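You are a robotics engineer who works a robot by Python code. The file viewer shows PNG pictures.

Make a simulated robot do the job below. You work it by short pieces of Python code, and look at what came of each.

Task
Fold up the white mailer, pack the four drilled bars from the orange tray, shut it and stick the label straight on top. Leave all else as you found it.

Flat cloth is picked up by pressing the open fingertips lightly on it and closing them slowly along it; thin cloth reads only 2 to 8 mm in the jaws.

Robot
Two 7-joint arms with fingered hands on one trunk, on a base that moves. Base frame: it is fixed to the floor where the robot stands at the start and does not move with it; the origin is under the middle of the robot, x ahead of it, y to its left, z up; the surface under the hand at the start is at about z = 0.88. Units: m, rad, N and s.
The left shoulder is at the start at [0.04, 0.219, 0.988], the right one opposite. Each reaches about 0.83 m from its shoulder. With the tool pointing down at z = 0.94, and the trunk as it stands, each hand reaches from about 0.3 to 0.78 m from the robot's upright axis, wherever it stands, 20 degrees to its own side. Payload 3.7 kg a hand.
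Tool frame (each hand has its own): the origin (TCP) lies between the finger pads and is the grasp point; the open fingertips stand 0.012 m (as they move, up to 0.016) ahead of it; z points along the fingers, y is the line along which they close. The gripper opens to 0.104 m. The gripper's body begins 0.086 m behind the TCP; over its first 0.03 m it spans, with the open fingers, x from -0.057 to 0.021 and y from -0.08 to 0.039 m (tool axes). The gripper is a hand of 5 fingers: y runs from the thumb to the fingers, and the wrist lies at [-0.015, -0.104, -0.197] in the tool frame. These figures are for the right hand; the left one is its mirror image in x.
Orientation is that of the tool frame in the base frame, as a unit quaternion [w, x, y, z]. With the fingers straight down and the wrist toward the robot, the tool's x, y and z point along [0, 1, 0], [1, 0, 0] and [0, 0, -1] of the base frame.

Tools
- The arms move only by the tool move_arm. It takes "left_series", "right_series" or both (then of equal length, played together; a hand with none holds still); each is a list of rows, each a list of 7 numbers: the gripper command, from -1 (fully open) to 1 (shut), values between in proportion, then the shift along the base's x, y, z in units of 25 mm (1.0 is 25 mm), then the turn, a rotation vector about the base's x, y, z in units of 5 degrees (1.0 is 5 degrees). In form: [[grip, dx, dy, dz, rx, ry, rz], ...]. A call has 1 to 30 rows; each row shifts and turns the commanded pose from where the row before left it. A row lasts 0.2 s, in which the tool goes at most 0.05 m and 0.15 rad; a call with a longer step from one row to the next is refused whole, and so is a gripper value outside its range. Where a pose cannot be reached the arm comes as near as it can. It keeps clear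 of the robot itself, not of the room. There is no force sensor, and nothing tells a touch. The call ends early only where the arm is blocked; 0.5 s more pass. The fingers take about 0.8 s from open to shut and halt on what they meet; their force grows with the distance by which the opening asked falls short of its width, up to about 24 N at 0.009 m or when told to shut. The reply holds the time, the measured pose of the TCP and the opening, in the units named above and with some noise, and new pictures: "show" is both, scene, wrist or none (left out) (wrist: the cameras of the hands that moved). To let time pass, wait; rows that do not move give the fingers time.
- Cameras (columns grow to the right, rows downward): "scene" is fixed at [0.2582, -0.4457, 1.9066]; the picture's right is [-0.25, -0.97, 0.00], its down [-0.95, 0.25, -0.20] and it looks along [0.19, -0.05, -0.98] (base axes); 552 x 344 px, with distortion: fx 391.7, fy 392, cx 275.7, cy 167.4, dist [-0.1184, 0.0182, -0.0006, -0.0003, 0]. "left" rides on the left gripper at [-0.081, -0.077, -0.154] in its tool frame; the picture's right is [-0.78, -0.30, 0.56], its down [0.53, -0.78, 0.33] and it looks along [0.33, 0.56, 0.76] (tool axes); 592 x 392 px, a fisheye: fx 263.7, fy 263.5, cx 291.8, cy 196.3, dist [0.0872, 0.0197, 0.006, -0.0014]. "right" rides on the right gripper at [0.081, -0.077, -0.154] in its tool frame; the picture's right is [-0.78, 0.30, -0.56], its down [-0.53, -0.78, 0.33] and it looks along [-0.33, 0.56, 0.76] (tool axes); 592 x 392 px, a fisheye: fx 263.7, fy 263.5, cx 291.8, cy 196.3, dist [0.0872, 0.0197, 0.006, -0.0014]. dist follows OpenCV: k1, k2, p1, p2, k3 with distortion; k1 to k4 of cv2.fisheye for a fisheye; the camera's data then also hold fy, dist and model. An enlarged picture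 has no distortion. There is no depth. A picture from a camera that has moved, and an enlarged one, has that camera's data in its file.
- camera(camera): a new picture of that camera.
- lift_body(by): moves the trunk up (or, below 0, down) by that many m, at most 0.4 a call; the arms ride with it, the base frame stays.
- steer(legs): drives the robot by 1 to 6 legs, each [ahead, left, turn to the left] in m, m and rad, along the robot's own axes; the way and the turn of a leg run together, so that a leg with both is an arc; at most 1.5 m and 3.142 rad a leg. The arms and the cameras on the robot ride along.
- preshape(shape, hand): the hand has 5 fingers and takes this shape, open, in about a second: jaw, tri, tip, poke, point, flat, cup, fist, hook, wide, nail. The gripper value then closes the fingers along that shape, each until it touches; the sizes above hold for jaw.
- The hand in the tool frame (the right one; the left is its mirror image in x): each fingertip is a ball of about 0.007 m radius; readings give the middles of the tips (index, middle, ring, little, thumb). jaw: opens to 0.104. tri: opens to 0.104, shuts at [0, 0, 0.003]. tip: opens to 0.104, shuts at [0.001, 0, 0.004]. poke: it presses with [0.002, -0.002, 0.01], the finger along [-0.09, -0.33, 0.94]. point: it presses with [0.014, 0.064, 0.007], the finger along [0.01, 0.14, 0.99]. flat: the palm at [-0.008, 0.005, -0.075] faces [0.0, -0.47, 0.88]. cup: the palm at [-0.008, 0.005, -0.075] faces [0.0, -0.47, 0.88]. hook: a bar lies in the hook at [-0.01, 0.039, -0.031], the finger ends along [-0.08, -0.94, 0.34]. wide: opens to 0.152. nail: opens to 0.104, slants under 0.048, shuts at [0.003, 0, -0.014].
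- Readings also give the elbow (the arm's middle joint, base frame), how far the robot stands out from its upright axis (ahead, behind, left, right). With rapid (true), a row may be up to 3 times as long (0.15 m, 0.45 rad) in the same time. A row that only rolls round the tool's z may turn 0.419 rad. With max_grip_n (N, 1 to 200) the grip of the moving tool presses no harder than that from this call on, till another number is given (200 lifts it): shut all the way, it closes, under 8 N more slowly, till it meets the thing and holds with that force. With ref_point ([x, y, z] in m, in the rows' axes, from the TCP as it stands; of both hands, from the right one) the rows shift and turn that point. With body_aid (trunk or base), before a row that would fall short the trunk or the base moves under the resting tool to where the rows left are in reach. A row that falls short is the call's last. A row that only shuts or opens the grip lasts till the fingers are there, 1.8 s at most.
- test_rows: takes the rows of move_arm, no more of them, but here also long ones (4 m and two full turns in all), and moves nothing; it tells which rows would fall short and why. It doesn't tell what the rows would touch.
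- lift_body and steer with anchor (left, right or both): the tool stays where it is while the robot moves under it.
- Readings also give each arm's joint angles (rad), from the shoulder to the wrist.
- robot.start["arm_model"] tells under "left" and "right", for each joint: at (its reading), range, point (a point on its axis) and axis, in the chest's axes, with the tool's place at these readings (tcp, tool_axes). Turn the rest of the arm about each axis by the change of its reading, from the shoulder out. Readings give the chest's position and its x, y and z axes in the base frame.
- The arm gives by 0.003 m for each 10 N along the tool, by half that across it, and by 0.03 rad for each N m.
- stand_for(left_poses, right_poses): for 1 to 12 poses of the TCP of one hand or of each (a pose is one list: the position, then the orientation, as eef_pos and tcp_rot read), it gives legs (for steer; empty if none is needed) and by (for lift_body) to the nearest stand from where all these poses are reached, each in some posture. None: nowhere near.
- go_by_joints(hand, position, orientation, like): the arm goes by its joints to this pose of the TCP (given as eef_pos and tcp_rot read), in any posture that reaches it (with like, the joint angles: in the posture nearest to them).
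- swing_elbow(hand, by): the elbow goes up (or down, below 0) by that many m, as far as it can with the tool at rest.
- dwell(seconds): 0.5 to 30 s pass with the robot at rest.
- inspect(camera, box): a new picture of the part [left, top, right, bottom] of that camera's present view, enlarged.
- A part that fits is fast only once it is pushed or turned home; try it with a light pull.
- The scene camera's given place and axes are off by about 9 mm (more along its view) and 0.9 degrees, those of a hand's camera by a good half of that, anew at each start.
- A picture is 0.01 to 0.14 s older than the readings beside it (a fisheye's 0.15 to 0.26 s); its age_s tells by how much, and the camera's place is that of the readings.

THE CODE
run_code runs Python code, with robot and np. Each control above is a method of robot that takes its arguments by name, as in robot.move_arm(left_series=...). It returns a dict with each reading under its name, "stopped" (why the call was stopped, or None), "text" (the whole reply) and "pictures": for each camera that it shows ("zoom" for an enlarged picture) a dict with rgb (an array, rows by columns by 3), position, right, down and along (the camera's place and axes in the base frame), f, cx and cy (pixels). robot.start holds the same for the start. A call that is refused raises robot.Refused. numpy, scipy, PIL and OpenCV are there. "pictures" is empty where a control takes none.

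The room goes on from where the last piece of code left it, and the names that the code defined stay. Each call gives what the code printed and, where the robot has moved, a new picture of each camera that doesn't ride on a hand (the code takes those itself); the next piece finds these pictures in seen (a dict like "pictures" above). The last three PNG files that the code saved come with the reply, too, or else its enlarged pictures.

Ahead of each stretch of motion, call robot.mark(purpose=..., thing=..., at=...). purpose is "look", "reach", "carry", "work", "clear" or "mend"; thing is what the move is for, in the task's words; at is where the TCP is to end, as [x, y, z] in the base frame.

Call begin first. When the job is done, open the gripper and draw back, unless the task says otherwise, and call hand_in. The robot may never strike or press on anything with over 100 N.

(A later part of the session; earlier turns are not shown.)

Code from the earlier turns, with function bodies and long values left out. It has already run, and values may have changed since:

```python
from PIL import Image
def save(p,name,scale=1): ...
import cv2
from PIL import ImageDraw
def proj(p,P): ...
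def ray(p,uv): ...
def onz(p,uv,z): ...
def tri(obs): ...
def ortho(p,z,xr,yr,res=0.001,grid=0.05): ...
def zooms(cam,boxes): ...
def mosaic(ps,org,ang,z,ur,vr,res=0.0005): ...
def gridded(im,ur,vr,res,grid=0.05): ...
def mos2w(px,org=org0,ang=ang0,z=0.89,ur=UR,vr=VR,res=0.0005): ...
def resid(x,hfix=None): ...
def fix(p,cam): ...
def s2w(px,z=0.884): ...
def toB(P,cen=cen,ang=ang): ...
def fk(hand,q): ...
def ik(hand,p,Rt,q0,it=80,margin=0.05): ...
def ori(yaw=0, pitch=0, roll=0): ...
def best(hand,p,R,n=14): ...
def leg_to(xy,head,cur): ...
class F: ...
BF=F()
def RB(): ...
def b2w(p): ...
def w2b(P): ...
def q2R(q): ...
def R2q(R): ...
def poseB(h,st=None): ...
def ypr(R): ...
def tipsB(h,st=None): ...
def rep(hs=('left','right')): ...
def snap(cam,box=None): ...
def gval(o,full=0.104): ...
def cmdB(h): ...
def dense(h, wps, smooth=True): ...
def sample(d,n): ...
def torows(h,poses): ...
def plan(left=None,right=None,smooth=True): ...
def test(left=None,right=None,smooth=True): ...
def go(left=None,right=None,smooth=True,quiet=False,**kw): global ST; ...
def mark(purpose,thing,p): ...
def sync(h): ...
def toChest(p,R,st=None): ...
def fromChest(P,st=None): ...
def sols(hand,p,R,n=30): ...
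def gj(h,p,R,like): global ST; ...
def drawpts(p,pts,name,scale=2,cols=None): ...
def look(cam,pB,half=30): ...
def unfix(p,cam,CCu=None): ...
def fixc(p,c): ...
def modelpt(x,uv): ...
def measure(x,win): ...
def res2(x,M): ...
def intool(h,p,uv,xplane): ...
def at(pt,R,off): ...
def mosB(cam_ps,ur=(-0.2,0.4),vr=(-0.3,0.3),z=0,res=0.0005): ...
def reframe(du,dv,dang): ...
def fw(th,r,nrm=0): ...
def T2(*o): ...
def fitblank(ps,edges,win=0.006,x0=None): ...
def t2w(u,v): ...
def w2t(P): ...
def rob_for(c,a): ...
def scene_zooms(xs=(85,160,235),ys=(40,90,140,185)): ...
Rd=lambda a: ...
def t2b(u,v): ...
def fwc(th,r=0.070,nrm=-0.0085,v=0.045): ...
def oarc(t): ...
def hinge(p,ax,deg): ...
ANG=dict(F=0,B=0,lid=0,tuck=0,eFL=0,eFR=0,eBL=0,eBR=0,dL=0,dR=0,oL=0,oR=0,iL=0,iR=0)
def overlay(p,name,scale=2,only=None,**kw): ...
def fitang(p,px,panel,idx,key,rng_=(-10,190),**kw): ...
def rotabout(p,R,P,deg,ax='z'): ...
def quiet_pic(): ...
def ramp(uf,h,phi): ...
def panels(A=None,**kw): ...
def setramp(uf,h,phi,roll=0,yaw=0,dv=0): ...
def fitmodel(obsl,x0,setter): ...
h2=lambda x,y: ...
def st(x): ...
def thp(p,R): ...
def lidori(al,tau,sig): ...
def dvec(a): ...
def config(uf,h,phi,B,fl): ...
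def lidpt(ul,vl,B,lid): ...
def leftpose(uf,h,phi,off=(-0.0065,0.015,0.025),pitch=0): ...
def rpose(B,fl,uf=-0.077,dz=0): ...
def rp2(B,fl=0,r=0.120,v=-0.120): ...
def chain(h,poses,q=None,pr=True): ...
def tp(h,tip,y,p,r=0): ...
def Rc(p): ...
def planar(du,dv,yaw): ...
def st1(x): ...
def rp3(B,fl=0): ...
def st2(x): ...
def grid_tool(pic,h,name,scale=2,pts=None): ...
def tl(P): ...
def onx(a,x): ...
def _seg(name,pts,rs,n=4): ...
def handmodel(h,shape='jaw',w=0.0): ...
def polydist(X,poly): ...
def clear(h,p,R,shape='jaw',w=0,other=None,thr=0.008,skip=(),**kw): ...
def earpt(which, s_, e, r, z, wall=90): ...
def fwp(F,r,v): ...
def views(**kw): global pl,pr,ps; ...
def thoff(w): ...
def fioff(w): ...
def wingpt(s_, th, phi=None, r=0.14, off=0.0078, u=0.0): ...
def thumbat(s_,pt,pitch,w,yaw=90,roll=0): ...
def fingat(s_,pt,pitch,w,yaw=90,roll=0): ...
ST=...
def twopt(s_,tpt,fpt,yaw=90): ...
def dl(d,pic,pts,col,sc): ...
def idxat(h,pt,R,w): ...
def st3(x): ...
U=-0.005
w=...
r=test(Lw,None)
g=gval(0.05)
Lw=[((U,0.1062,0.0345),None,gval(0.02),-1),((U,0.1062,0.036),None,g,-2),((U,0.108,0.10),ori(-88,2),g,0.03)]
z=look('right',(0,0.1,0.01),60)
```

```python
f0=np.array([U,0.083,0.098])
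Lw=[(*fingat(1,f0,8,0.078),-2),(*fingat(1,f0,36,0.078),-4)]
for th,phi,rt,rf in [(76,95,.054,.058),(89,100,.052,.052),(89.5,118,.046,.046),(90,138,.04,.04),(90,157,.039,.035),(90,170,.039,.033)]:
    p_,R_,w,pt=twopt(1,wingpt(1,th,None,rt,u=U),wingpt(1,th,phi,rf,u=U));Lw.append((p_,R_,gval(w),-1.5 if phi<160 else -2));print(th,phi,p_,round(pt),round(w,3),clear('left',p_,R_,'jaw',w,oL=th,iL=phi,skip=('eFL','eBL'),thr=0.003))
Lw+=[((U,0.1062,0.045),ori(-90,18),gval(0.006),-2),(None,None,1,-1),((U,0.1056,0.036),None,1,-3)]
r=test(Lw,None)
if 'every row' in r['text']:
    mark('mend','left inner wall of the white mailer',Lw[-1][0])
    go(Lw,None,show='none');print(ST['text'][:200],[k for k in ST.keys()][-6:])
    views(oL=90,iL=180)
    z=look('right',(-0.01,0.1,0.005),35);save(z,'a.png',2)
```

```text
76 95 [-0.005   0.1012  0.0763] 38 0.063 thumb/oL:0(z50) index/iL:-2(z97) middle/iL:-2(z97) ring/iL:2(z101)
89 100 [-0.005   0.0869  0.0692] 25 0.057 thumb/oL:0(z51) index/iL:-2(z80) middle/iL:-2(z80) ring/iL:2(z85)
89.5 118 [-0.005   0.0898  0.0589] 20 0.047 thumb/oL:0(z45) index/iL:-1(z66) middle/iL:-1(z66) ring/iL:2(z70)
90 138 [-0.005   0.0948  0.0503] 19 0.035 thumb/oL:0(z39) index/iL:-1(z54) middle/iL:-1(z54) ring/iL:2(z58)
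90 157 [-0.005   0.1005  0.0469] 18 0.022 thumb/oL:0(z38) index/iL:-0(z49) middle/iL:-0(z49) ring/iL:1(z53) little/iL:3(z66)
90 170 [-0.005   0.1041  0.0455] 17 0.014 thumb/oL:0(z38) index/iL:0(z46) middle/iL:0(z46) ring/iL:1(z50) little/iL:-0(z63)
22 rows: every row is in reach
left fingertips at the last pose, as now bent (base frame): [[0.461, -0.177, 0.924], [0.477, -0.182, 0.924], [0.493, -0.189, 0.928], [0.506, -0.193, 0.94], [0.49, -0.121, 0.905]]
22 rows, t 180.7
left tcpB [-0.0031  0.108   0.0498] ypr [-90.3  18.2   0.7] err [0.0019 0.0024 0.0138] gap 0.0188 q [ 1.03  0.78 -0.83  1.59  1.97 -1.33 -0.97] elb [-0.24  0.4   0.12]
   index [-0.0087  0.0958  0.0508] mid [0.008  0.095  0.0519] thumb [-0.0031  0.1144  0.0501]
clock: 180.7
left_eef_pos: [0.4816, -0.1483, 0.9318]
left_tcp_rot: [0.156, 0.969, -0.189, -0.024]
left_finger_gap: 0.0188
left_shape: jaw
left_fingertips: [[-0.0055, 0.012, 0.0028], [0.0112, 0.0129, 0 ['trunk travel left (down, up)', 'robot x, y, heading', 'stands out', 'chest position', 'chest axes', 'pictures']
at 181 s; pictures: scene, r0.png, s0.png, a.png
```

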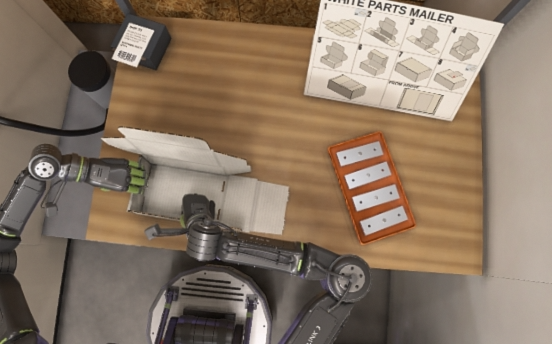

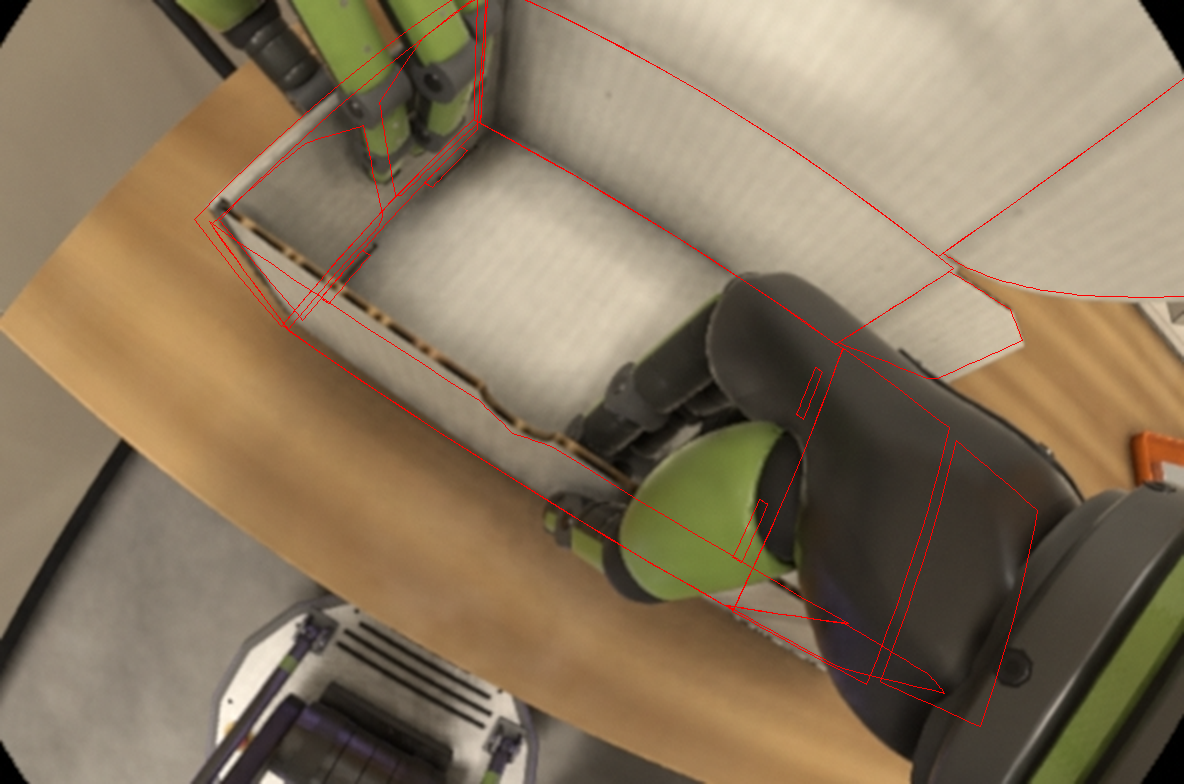

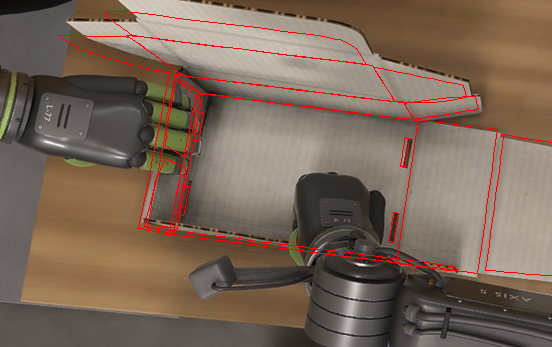

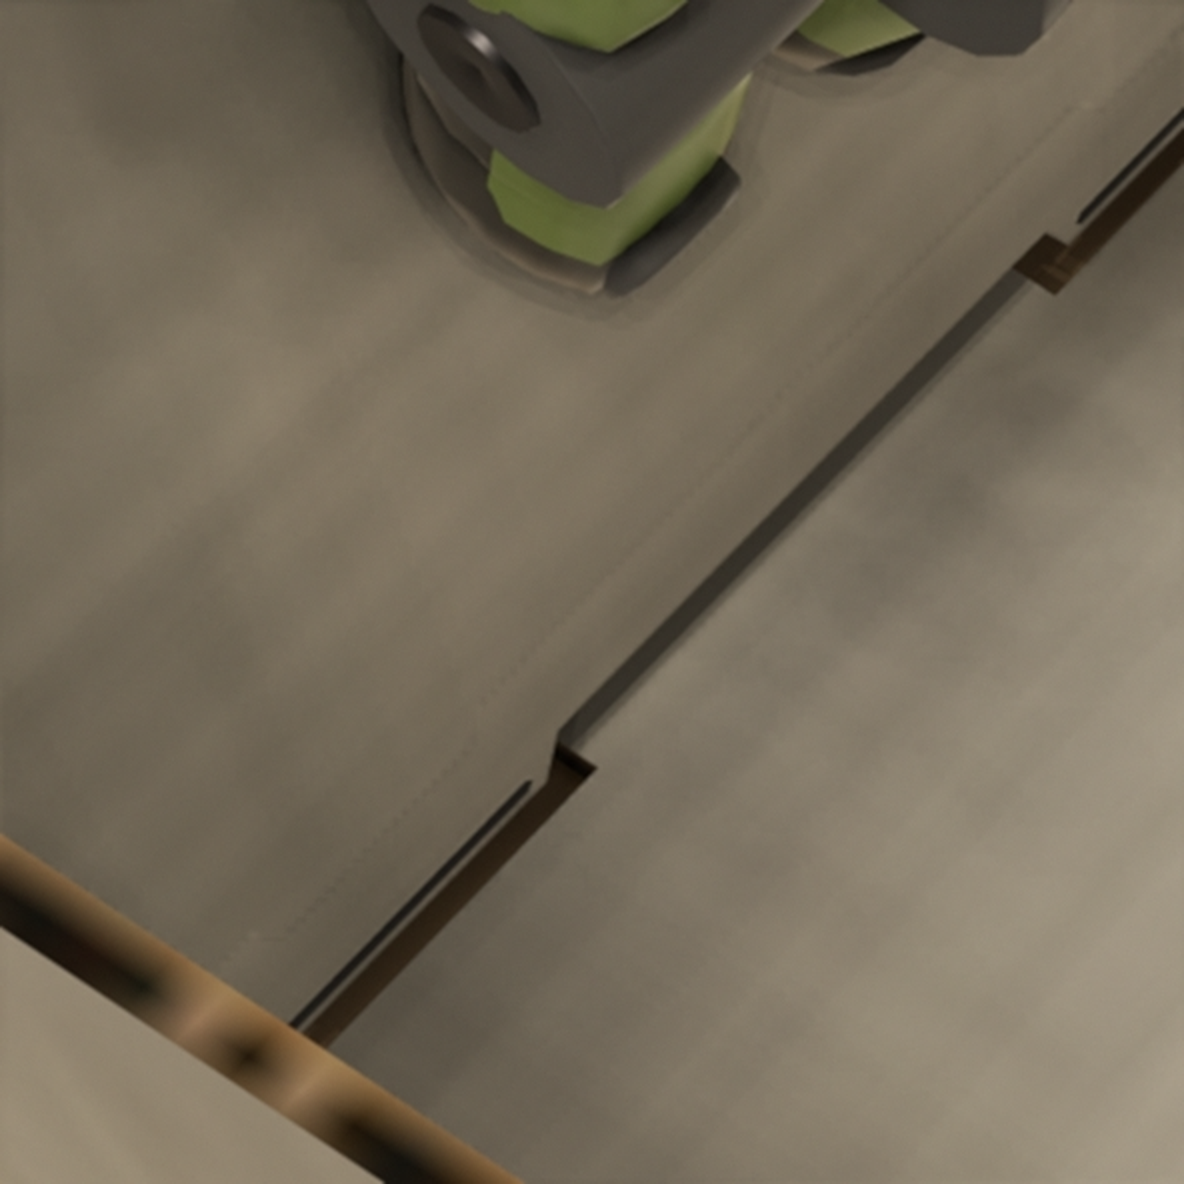

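```python
z=look('right',(-0.066,0.103,0.075),18);save(z,'a.png',1.5)
z=look('left',(-0.066,0.103,0.075),22);save(z,'b.png',1.5)
z=look('scene',(-0.04,0.10,0.03),16);save(z,'c.png',2)
rep()
```

```text
left tcpB [-0.0031  0.108   0.0498] ypr [-90.3  18.2   0.7] err [0.0019 0.0024 0.0138] gap 0.0188 q [ 1.03  0.78 -0.83  1.59  1.97 -1.33 -0.97] elb [-0.24  0.4   0.12]
   index [-0.0087  0.0958  0.0508] mid [0.008  0.095  0.0519] thumb [-0.0031  0.1144  0.0501]
right tcpB [-0.0627 -0.0261  0.0289] ypr [  4.6 -14.8  19.1] err [ 0.0028 -0.0002  0.0034] gap 0.0 q [ 1.48  0.6  -1.46  2.08  1.18 -1.3   1.53] elb [-0.15 -0.41  0.2 ]
   index [-0.0609 -0.0186  0.0264] mid [-0.0582 -0.035   0.0218] thumb [-0.0724 -0.0272  0.0293]
at 181 s; pictures: a.png, b.png, c.png
```

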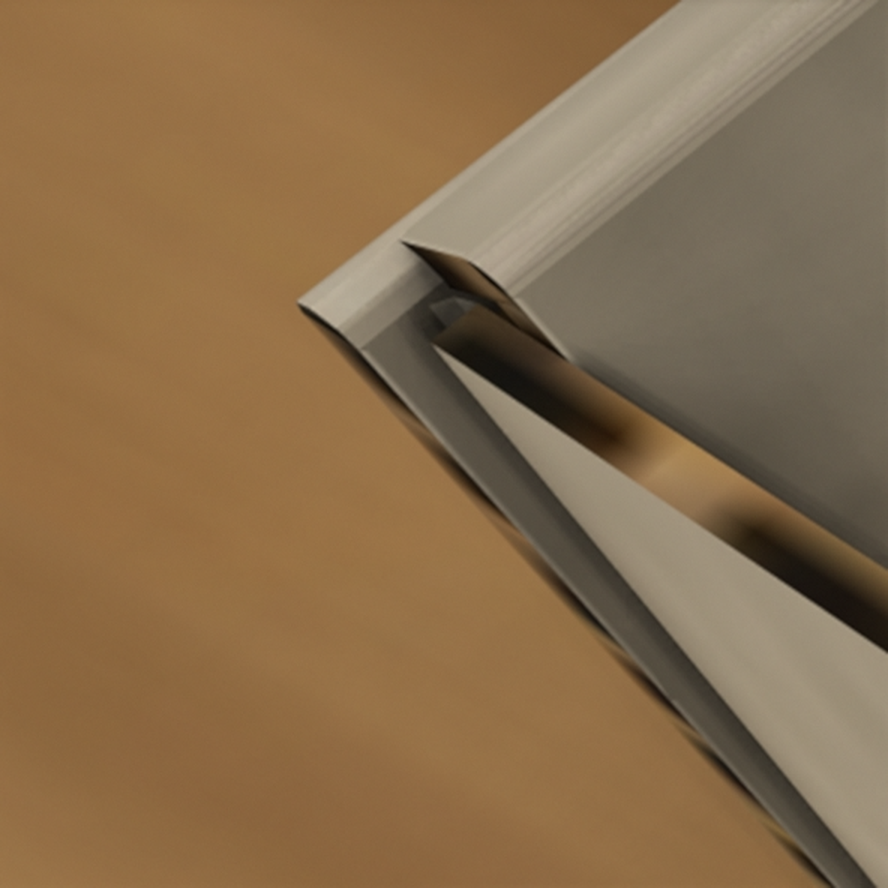

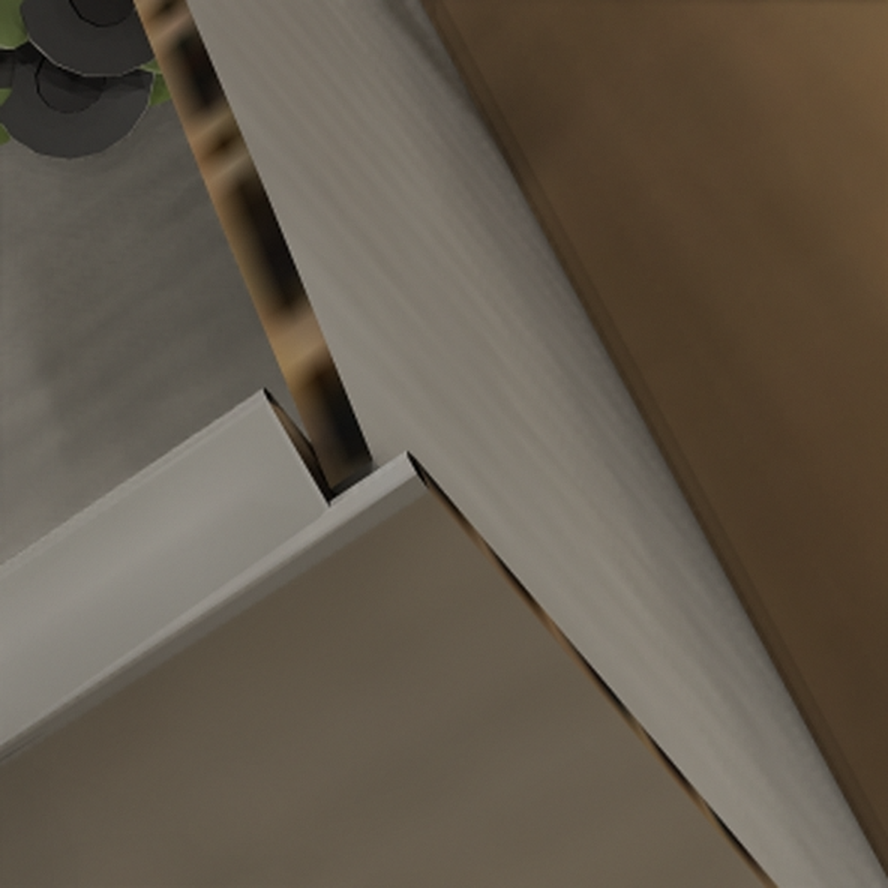

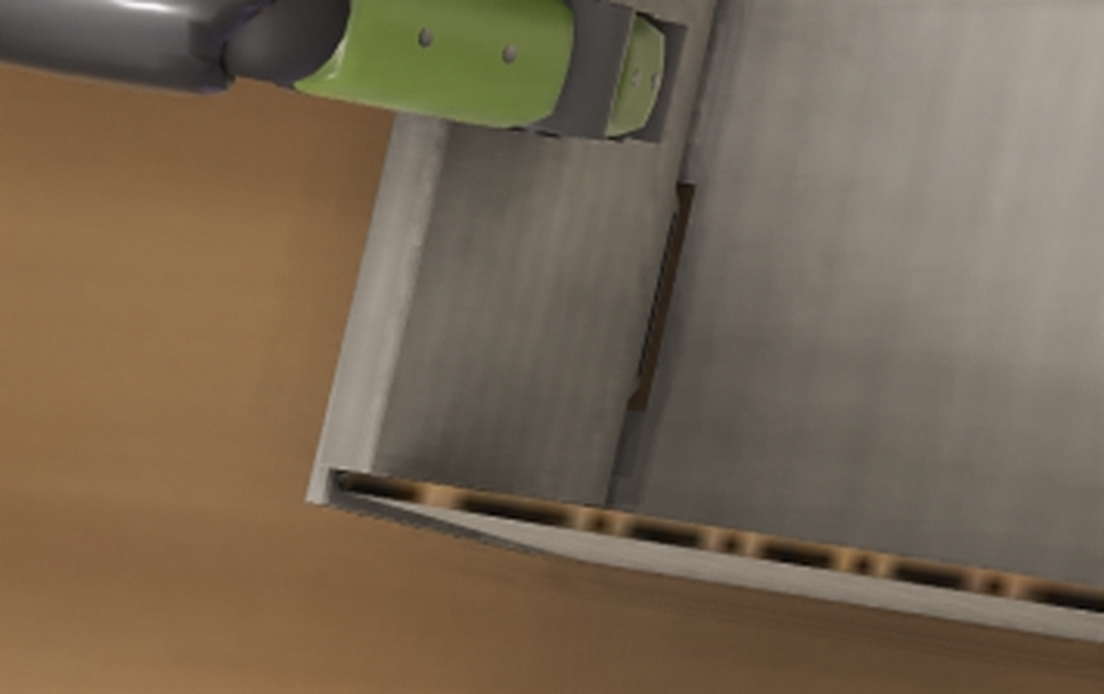

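```python
za=look('right',(-0.066,0.103,0.075),18);zb=look('left',(-0.066,0.103,0.075),22)
s15=lambda x,y:((x+.5)/1.5-.5,(y+.5)/1.5-.5)
for k,(a,b) in dict(strip_out=((401,241),(329,503)),strip_in=((470,261),(265,390)),outer_top=((298,302),(409,452))).items():
    X,e=tri([(za,s15(*a)),(zb,s15(*b))]);print(k,(w2b(X)*1e3).round(1),np.round(e,4))
# front wall top edge (outer and inner lines) as intersections of view planes
def plane(pic,a,b):
    n=np.cross(ray(pic,s15(*a))[0],ray(pic,s15(*b))[0]);n/=np.linalg.norm(n);return n,n@pic['position']
for k,(la,lb) in dict(outer=(((436,346),(886,652)),((371,459),(187,0))),inner=(((478,306),(886,570)),((300,425),(135,0)))).items():
    n1,d1=plane(za,*la);n2,d2=plane(zb,*lb)
    for v in (0.1,0.08):
        n3=RB()[:,1];X=np.linalg.solve(np.array([n1,n2,n3]),[d1,d2,n3@b2w([0,v,0])]);print(k,(w2b(X)*1e3).round(1))
```

```text
strip_out [-61.1 107.7  79.9] [0. 0.]
strip_in [-61.3 102.2  83.2] [0. 0.]
outer_top [-65.4 108.3  80.2] [0. 0.]
outer [-64.7 100.   82.7]
outer [-65.9  80.   84.6]
inner [-68.6 100.  105.4]
inner [-61.9  80.   79.6]
at 181 s; pictures: 690_zoom.png, 692_zoom.png
```

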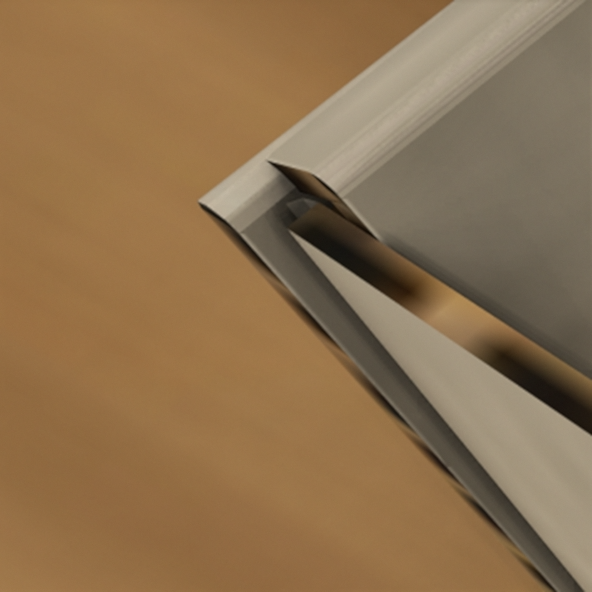

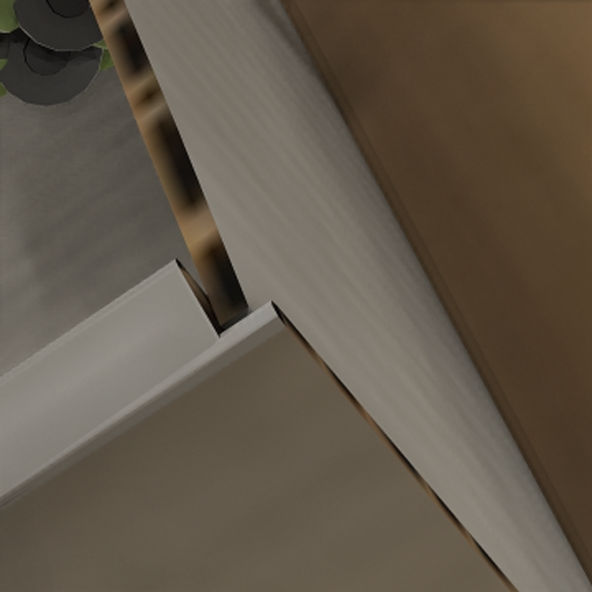

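```python
ANG.update(oL=90,iL=180,F=90,B=88)
pL,RL=poseB('left')
othL=('left',pL,RL,'jaw',0.008)
def idxat(h,pt,R,w): return at(pt,R,np.array([-0.006 if h=='left' else 0.006,0.007+w/2,0.004])),R,gval(w)
p0,R0_,_=cmdB('right')
Rw=[(p0+[0,0,0.004],R0_,gval(0.035),-2),((-0.068,-0.035,0.095),ori(3,-3,16),gval(0.04),0.03),((-0.07,0.03,0.112),ori(1,20,10),gval(0.045),0.035),(*idxat('right',(-0.04,0.101,0.103),ori(0,31,4),0.045),0.03)]
for w in Rw: print(clear('right',w[0],w[1],'jaw',0.04,other=othL))
fin=idxat('right',(-0.04,0.101,0.087),ori(0,31,4),0.024);print(clear('right',fin[0],fin[1],'jaw',0.024,other=othL))
chain('right',[(w[0],w[1]) for w in Rw]+[fin[:2]])
Lw=[(np.array([pL[0]-0.001,0.1065,pL[2]-0.003]),None,1,-2),(None,None,1,-9)]
r=test(Lw,Rw+[fin])
```

```text
middle/base:8(z16) ring/base:6(z14) | other index-index 99
 | other index-index 107
 | other index-index 53
 | other index-palm 12
thumb/F:-3(z67) index/eFL:6(z87) thumb/eFL:2(z67) index/oL:5(z87) thumb/oL:6(z67) index/iL:1(z87) thumb/iL:3(z67) | other index-index 11
[-0.066 -0.026  0.029] [ 1.48  0.6  -1.46  2.09  1.19 -1.29  1.53] e 0.0000 m 0.43 wr [-0.11 -0.11  0.23] elb [-0.14 -0.4   0.21] cam [-0.1  -0.01  0.22]
[-0.068 -0.035  0.095] [ 1.64  0.59 -1.42  2.23  1.12 -1.47  1.72] e 0.0000 m 0.28 wr [-0.16 -0.11  0.29] elb [-0.14 -0.4   0.25] cam [-0.14 -0.    0.27]
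[-0.07   0.03   0.112] [ 1.75  0.18 -1.59  2.24  0.77 -1.83  2.07] e 0.0001 m 0.18 wr [-0.23 -0.01  0.26] elb [-0.11 -0.28  0.28] cam [-0.2   0.09  0.24]
[-0.067  0.096  0.091] [ 1.76 -0.15 -1.75  2.    0.64 -1.96  2.14] e 0.0000 m 0.05 wr [-0.26  0.07  0.2 ] elb [-0.12 -0.17  0.28] cam [-0.21  0.17  0.19]
[-0.058  0.095  0.08 ] [ 1.74 -0.14 -1.79  1.98  0.61 -1.92  2.14] e 0.0000 m 0.08 wr [-0.25  0.07  0.19] elb [-0.12 -0.18  0.28] cam [-0.2   0.17  0.18]
11 rows: every row is in reach
left fingertips at the last pose, as now bent (base frame): [[0.47, -0.157, 0.93], [0.485, -0.165, 0.931], [0.5, -0.171, 0.933], [0.515, -0.177, 0.946], [0.482, -0.143, 0.929]]
right fingertips at the last pose, as now bent (base frame): [[0.433, -0.135, 0.962], [0.427, -0.151, 0.962], [0.415, -0.163, 0.964], [0.407, -0.177, 0.973], [0.419, -0.135, 0.956]]
at 181 s; pictures: scene
```

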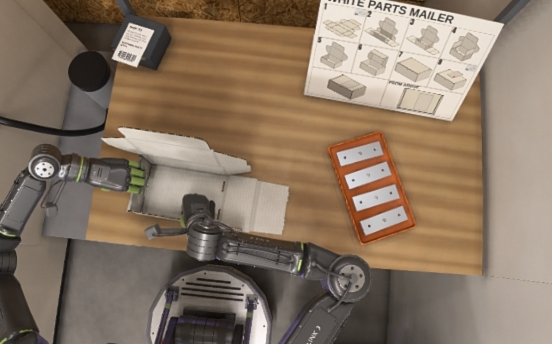

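```python
RT=ori(0,30,22)
Rw=[(p0+[0,0,0.004],R0_,gval(0.035),-2),((-0.068,-0.035,0.095),ori(3,-3,19),gval(0.04),0.03),((-0.072,0.03,0.112),ori(1,19,21),gval(0.045),0.035),(*idxat('right',(-0.043,0.100,0.102),RT,0.045),0.03)]
for w in Rw: print(clear('right',w[0],w[1],'jaw',0.045,other=othL))
fin=idxat('right',(-0.041,0.101,0.087),RT,0.024);print(clear('right',fin[0],fin[1],'jaw',0.024,other=othL))
chain('right',[(w[0],w[1]) for w in Rw]+[fin[:2]])
r=test(None,Rw+[fin])
if 'every row' in r['text']:
    mark('work','left inner wall of the white mailer',pL)
    go([(np.array([pL[0]-0.001,0.1065,pL[2]-0.003]),None,1,-2)],None,show='none',max_grip_n=8)
    mark('reach','top of the left wall of the white mailer',fin[0])
    go(None,Rw,show='none');rep(('left',))
    views()
    za=look('right',(-0.05,0.103,0.075),45);overlay(za,'a.png',2,only=('oL','iL','F','eFL'))
```

```text
middle/base:7(z15) ring/base:5(z13) | other index-index 98
 | other index-index 106
 | other index-index 55
 | other index-index 13
thumb/F:-2(z67) index/eFL:6(z87) thumb/eFL:-1(z67) index/oL:5(z87) thumb/oL:1(z67) index/iL:1(z87) thumb/iL:2(z67) | other index-index 12
[-0.066 -0.026  0.029] [ 1.48  0.6  -1.46  2.09  1.19 -1.29  1.53] e 0.0000 m 0.43 wr [-0.11 -0.11  0.23] elb [-0.14 -0.4   0.21] cam [-0.1  -0.01  0.22]
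[-0.068 -0.035  0.095] [ 1.61  0.62 -1.4   2.25  1.1  -1.43  1.73] e 0.0000 m 0.26 wr [-0.16 -0.12  0.28] elb [-0.15 -0.41  0.24] cam [-0.14 -0.01  0.27]
[-0.072  0.03   0.112] [ 1.67  0.28 -1.56  2.32  0.66 -1.76  2.17] e 0.0000 m 0.20 wr [-0.23 -0.04  0.25] elb [-0.11 -0.31  0.26] cam [-0.2   0.06  0.25]
[-0.071  0.099  0.089] [ 1.63 -0.05 -1.72  2.11  0.44 -1.93  2.32] e 0.0000 m 0.08 wr [-0.26  0.04  0.19] elb [-0.11 -0.21  0.24] cam [-0.21  0.14  0.21]
[-0.059  0.098  0.079] [ 1.62 -0.03 -1.75  2.09  0.41 -1.89  2.33] e 0.0000 m 0.12 wr [-0.25  0.04  0.18] elb [-0.11 -0.21  0.24] cam [-0.2   0.14  0.2 ]
11 rows: every row is in reach
right fingertips at the last pose, as now bent (base frame): [[0.433, -0.132, 0.962], [0.427, -0.147, 0.957], [0.415, -0.16, 0.954], [0.407, -0.175, 0.958], [0.42, -0.131, 0.956]]
2 rows, t 181.6
left tcpB [-0.0042  0.1063  0.0495] ypr [-90.3  18.    0.1] err [-0.0001 -0.0002  0.0027] gap 0.0196 q [ 1.04  0.78 -0.83  1.59  1.97 -1.33 -0.96] elb [-0.23  0.4   0.12]
   index [-0.0102  0.0934  0.0502] mid [0.0071 0.0921 0.0507] thumb [-0.0042  0.1153  0.0467]
10 rows, t 184.2
right tcpB [-0.0696  0.1005  0.0893] ypr [ 0.2 30.1 21.9] err [0.001  0.0018 0.    ] gap 0.0435 q [ 1.62 -0.05 -1.69  2.11  0.43 -1.94  2.29] elb [-0.11 -0.21  0.23]
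   index [-0.0419  0.1012  0.1022] mid [-0.0421  0.0862  0.0955] thumb [-0.0945  0.1064  0.0727]
left tcpB [-0.0056  0.107   0.0473] ypr [-90.3  17.9  -0. ] err [-0.0015  0.0005  0.0005] gap 0.0149 q [ 1.06  0.79 -0.86  1.6   1.99 -1.32 -0.96] elb [-0.23  0.41  0.12]
   index [-0.0116  0.0941  0.048 ] mid [0.0045 0.0928 0.0479] thumb [-0.004   0.1148  0.0454]
at 184 s; pictures: scene, r0.png, s0.png, a.png
```

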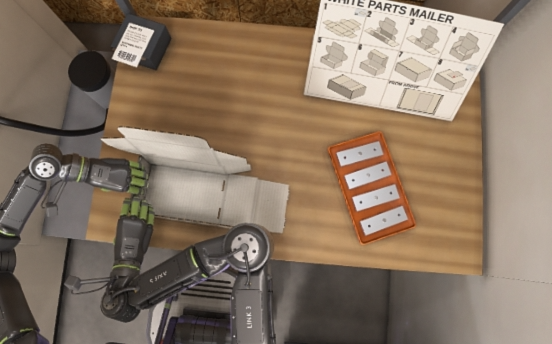

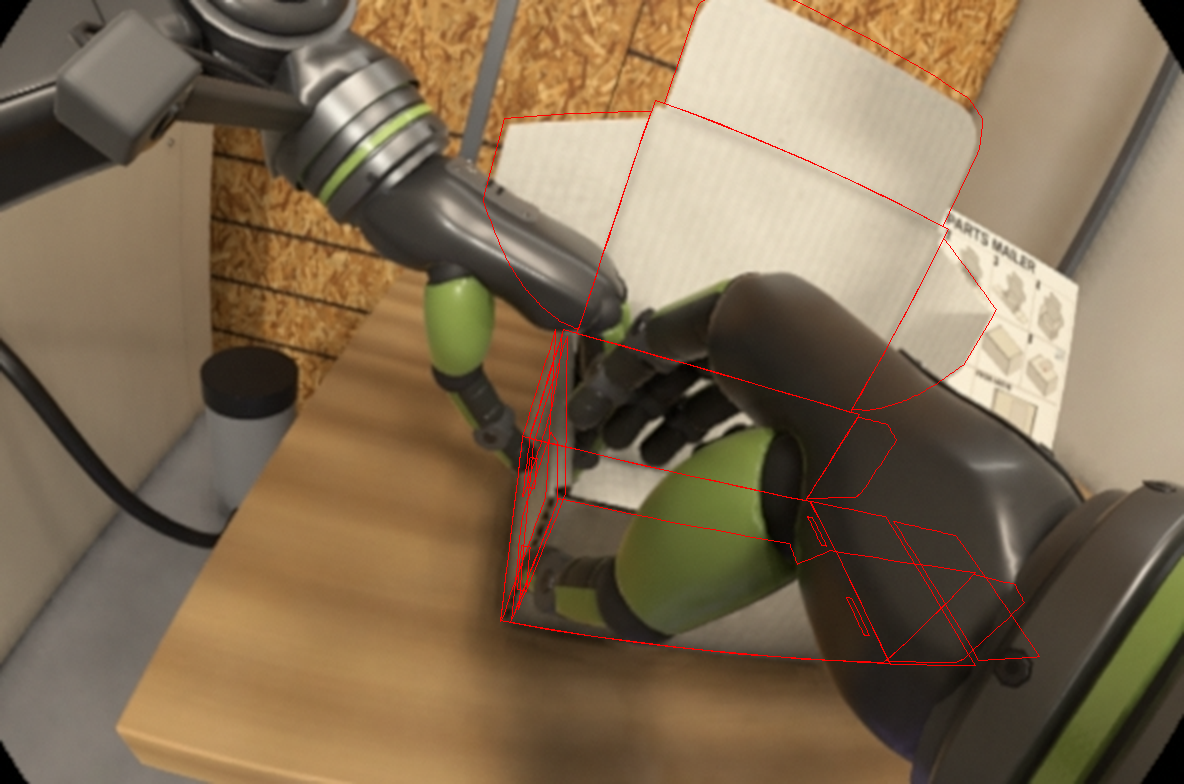

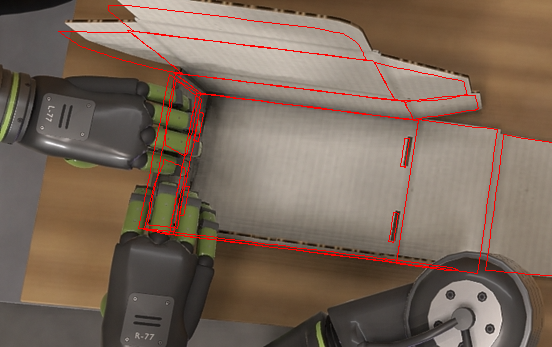

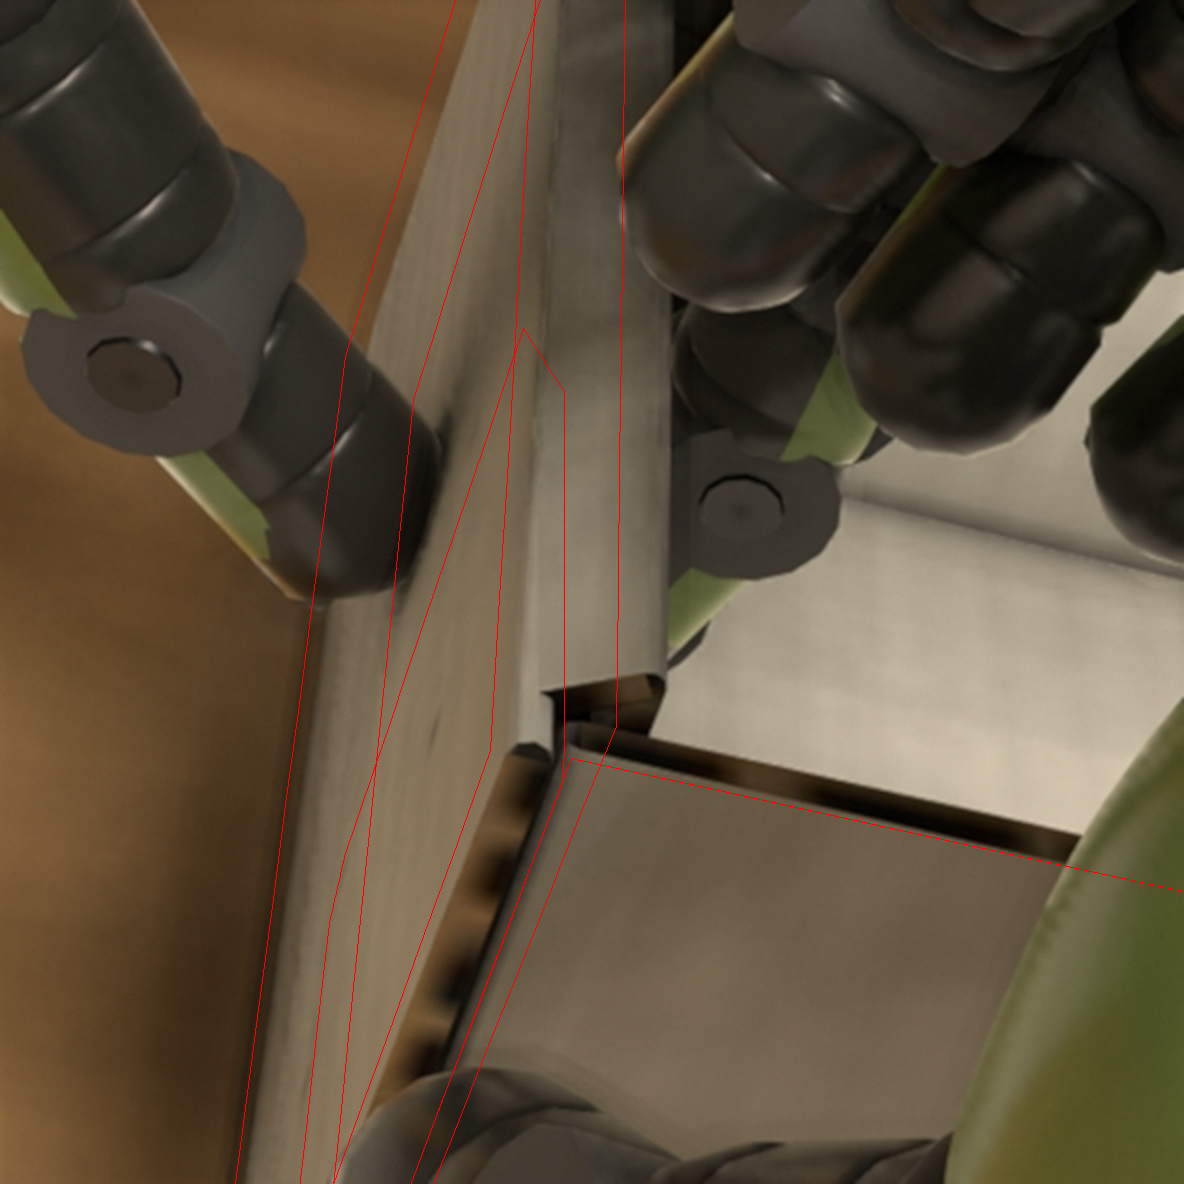

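```python
a=idxat('right',(-0.041,0.1,0.089),RT,0.026);b=idxat('right',(-0.041,0.1,0.079),RT,0.026)
mark('work','top of the left wall of the white mailer',b[0])
go(None,[(*a,-2),(*b,-3),(None,None,None,-1)],show='none');rep(('left',))
print([k for k in ST.keys()][-8:],ST['text'][:60])
za=look('right',(-0.05,0.103,0.075),45);save(za,'a.png',2)
z=look('scene',(0.0,0.10,0.02),24);save(z,'c.png',2)
z=look('left',(-0.05,0.103,0.075),40);save(z,'b.png',1.5)
```

```text
6 rows, t 185.9
right tcpB [-0.0602  0.0986  0.0785] ypr [ 0.4 31.2 22.4] err [0.0001 0.0017 0.0078] gap 0.0262 q [ 1.56 -0.03 -1.73  2.09  0.34 -1.92  2.28] elb [-0.11 -0.21  0.22]
   index [-0.0383  0.1024  0.0889] mid [-0.0417  0.0856  0.0807] thumb [-0.0768  0.1033  0.0659]
left tcpB [-0.0044  0.1075  0.0475] ypr [-90.1  17.9   0. ] err [-0.0003  0.001   0.0007] gap 0.0149 q [ 1.05  0.79 -0.86  1.59  1.98 -1.32 -0.97] elb [-0.24  0.41  0.12]
   index [-0.0091  0.0945  0.0471] mid [0.0058 0.0933 0.0481] thumb [-0.0042  0.1151  0.0451]
['right_elbow', "right joints allow a turn about the tool's z of", 'trunk travel left (down, up)', 'robot x, y, heading', 'stands out', 'chest position', 'chest axes', 'pictures'] clock: 185.9
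left_eef_pos: [0.4802, -0.1483, 0.9295]
left_tc
at 186 s; pictures: scene, a.png, c.png, b.png
```

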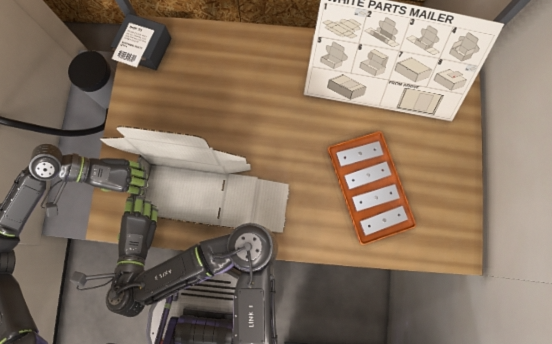

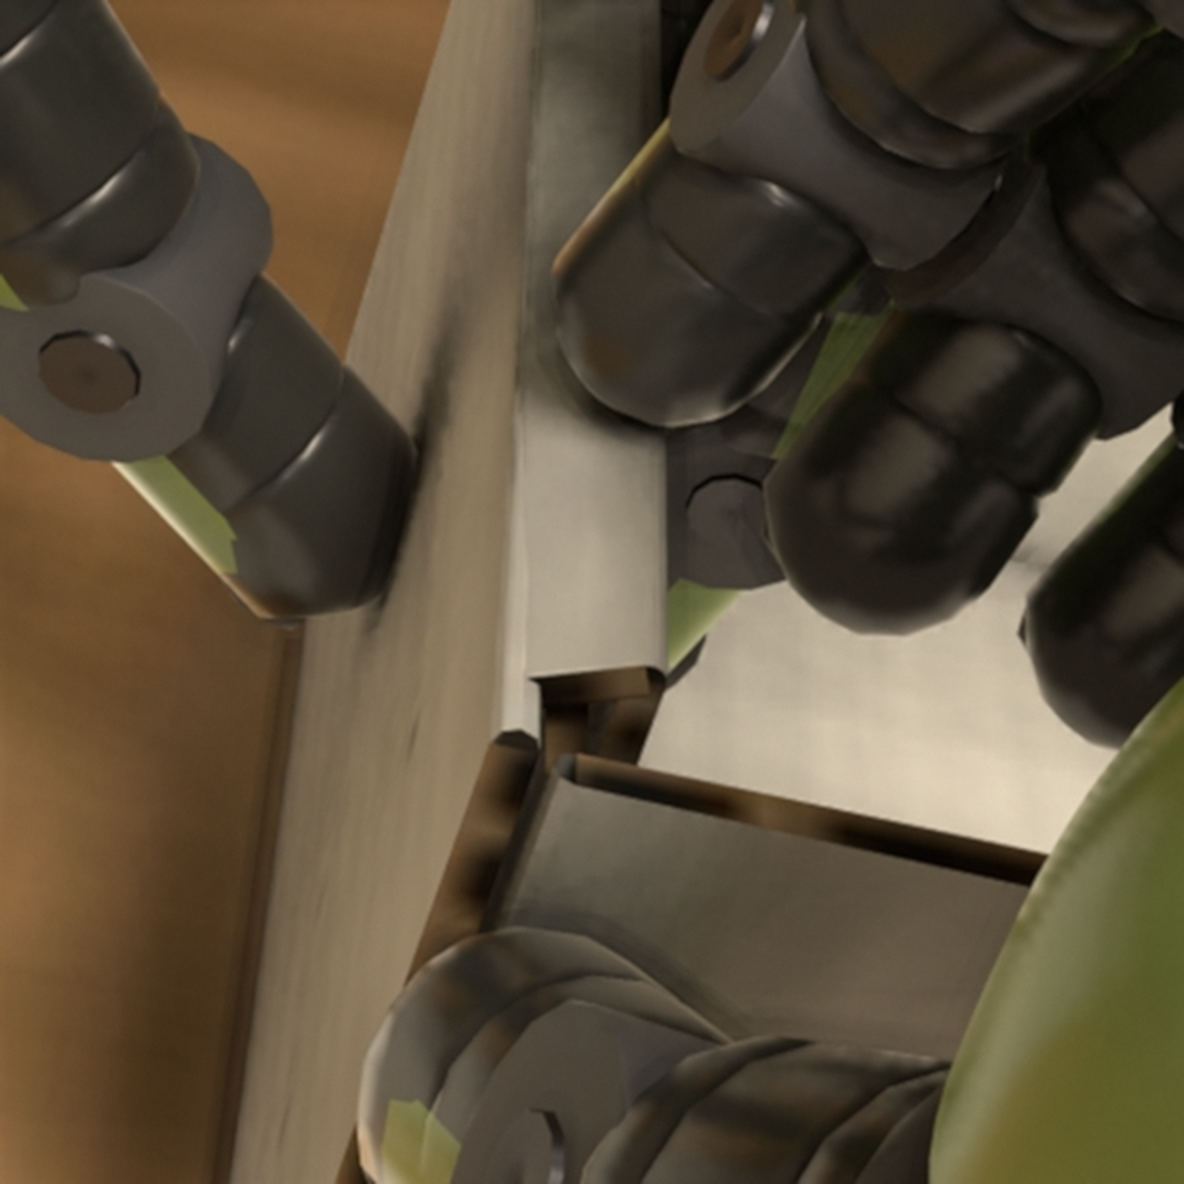

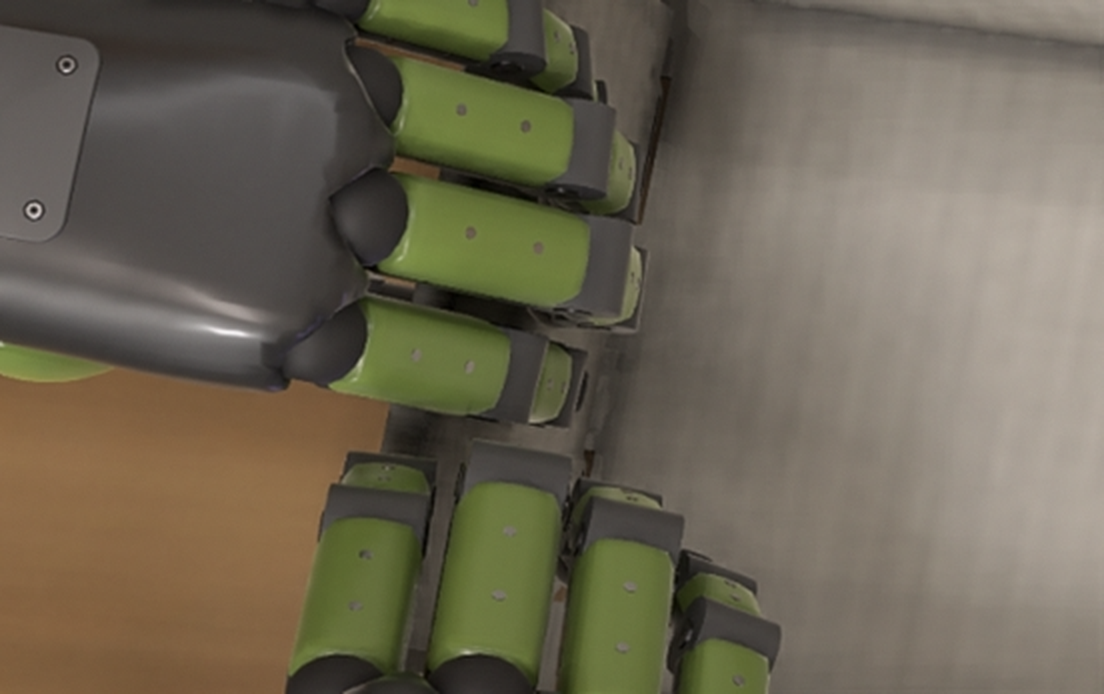

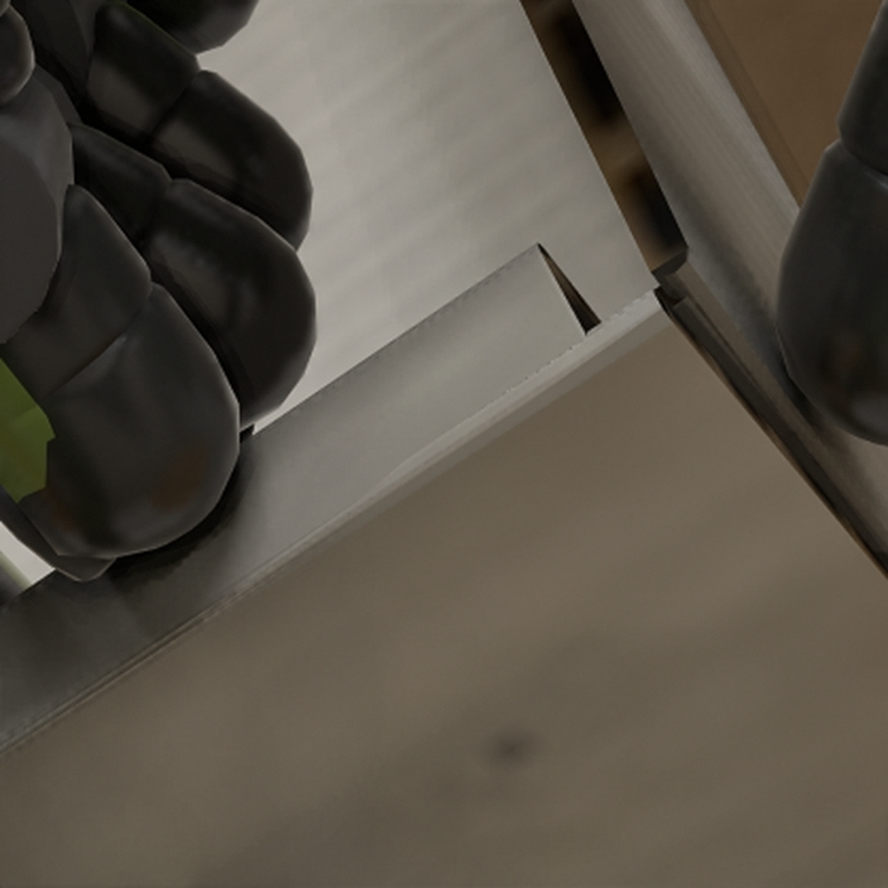

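```python
ZS=[look('scene',(0.04,v,0),14) for v in (-0.10,-0.14,-0.18,-0.22,-0.265)]+[look('scene',(0.0,v,0),14) for v in (-0.10,-0.14,-0.18,-0.22,-0.265)]
def rect(pic,u0,u1,v0,v1,res=0.0001,z=0):
    us=np.arange(u1,u0,-res);vs=np.arange(v1,v0,-res);UU,VV=np.meshgrid(us,vs,indexing='ij')
    P=np.c_[UU.ravel(),VV.ravel(),np.full(UU.size,z)]@RB().T+BF.c;uv=proj(pic,P).astype(np.float32)
    return cv2.remap(np.asarray(pic['rgb']).astype(np.uint8),uv[:,0].reshape(UU.shape),uv[:,1].reshape(UU.shape),cv2.INTER_CUBIC)
def ticks(img,u1,v1,res,step=0.005):
    im=Image.fromarray(img);d=ImageDraw.Draw(im)
    for v in np.arange(np.floor(v1/step)*step,v1-img.shape[1]*res,-step):
        x=(v1-v)/res;d.line([(x,0),(x,12)],fill='red');d.text((x+2,12),'%.0f'%(v*1e3),fill='red')
    for u in np.arange(np.floor(u1/step)*step,u1-img.shape[0]*res,-step):
        y=(u1-u)/res;d.line([(0,y),(12,y)],fill='blue');d.text((14,y-5),'%.0f'%(u*1e3),fill='blue')
    return im
A=[]
for vc in (-0.107,-0.192,-0.27):
    zz=look('scene',(0.048,vc,0),14);A.append(np.asarray(ticks(rect(zz,0.015,0.08,vc-0.02,vc+0.02),0.08,vc+0.02,0.0001))[:640,:400])
Image.fromarray(np.hstack(A)).save('a.png')
```

```text
at 186 s; pictures: a.png
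```

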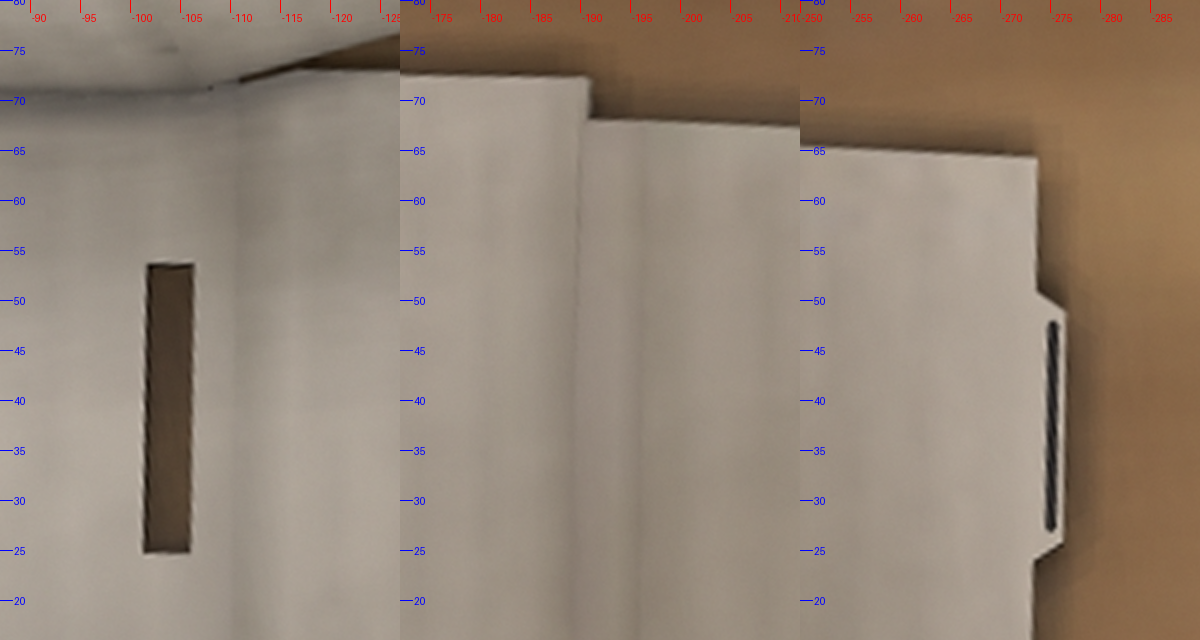

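```python
zb=look('left',(-0.05,0.103,0.075),40)
def onu(pic,px,u):
    o=w2b(pic['position']);d=RB().T@ray(pic,px)[0];return o+d*(u-o[0])/d[0]
for k,(a,b) in dict(strip_in=((650,667),(539,243)),outer_top=((500,735),(662,305)),front_top_out=((577,783),(689,249))).items():
    X,e=tri([(za,h2(*a)),(zb,s15(*b))]);print(k,(w2b(X)*1e3).round(1),np.round(e,4))
for px in [(528,679),(648,667),(648,695),(545,705),(666,686),(640,762)]: print(px,(onu(za,h2(*px),-0.0635)*1e3).round(1))
for px in [(500,735),(520,730),(538,745)]: print(px,(onu(za,h2(*px),-0.068)*1e3).round(1))
z=look('right',(-0.064,0.103,0.077),10);save(z,'a.png',1.5)
z=look('left',(-0.064,0.103,0.077),14);save(z,'b.png',1.5)
```

```text
strip_in [-61.9 101.2  80.6] [0.0009 0.0009]
outer_top [-66.  108.2  77.7] [0.001 0.001]
front_top_out [-68.3 104.2  77.1] [0.0007 0.0007]
(528, 679) [-63.5 107.7  78.3]
(648, 667) [-63.5 102.   80.7]
(648, 695) [-63.5 101.5  79. ]
(545, 705) [-63.5 106.4  76.9]
(666, 686) [-63.5 100.7  79.8]
(640, 762) [-63.5 100.6  74.6]
(500, 735) [-68.  109.   78.1]
(520, 730) [-68.  108.1  78.7]
(538, 745) [-68. 107.  78.]
at 186 s; pictures: a.png, b.png
```

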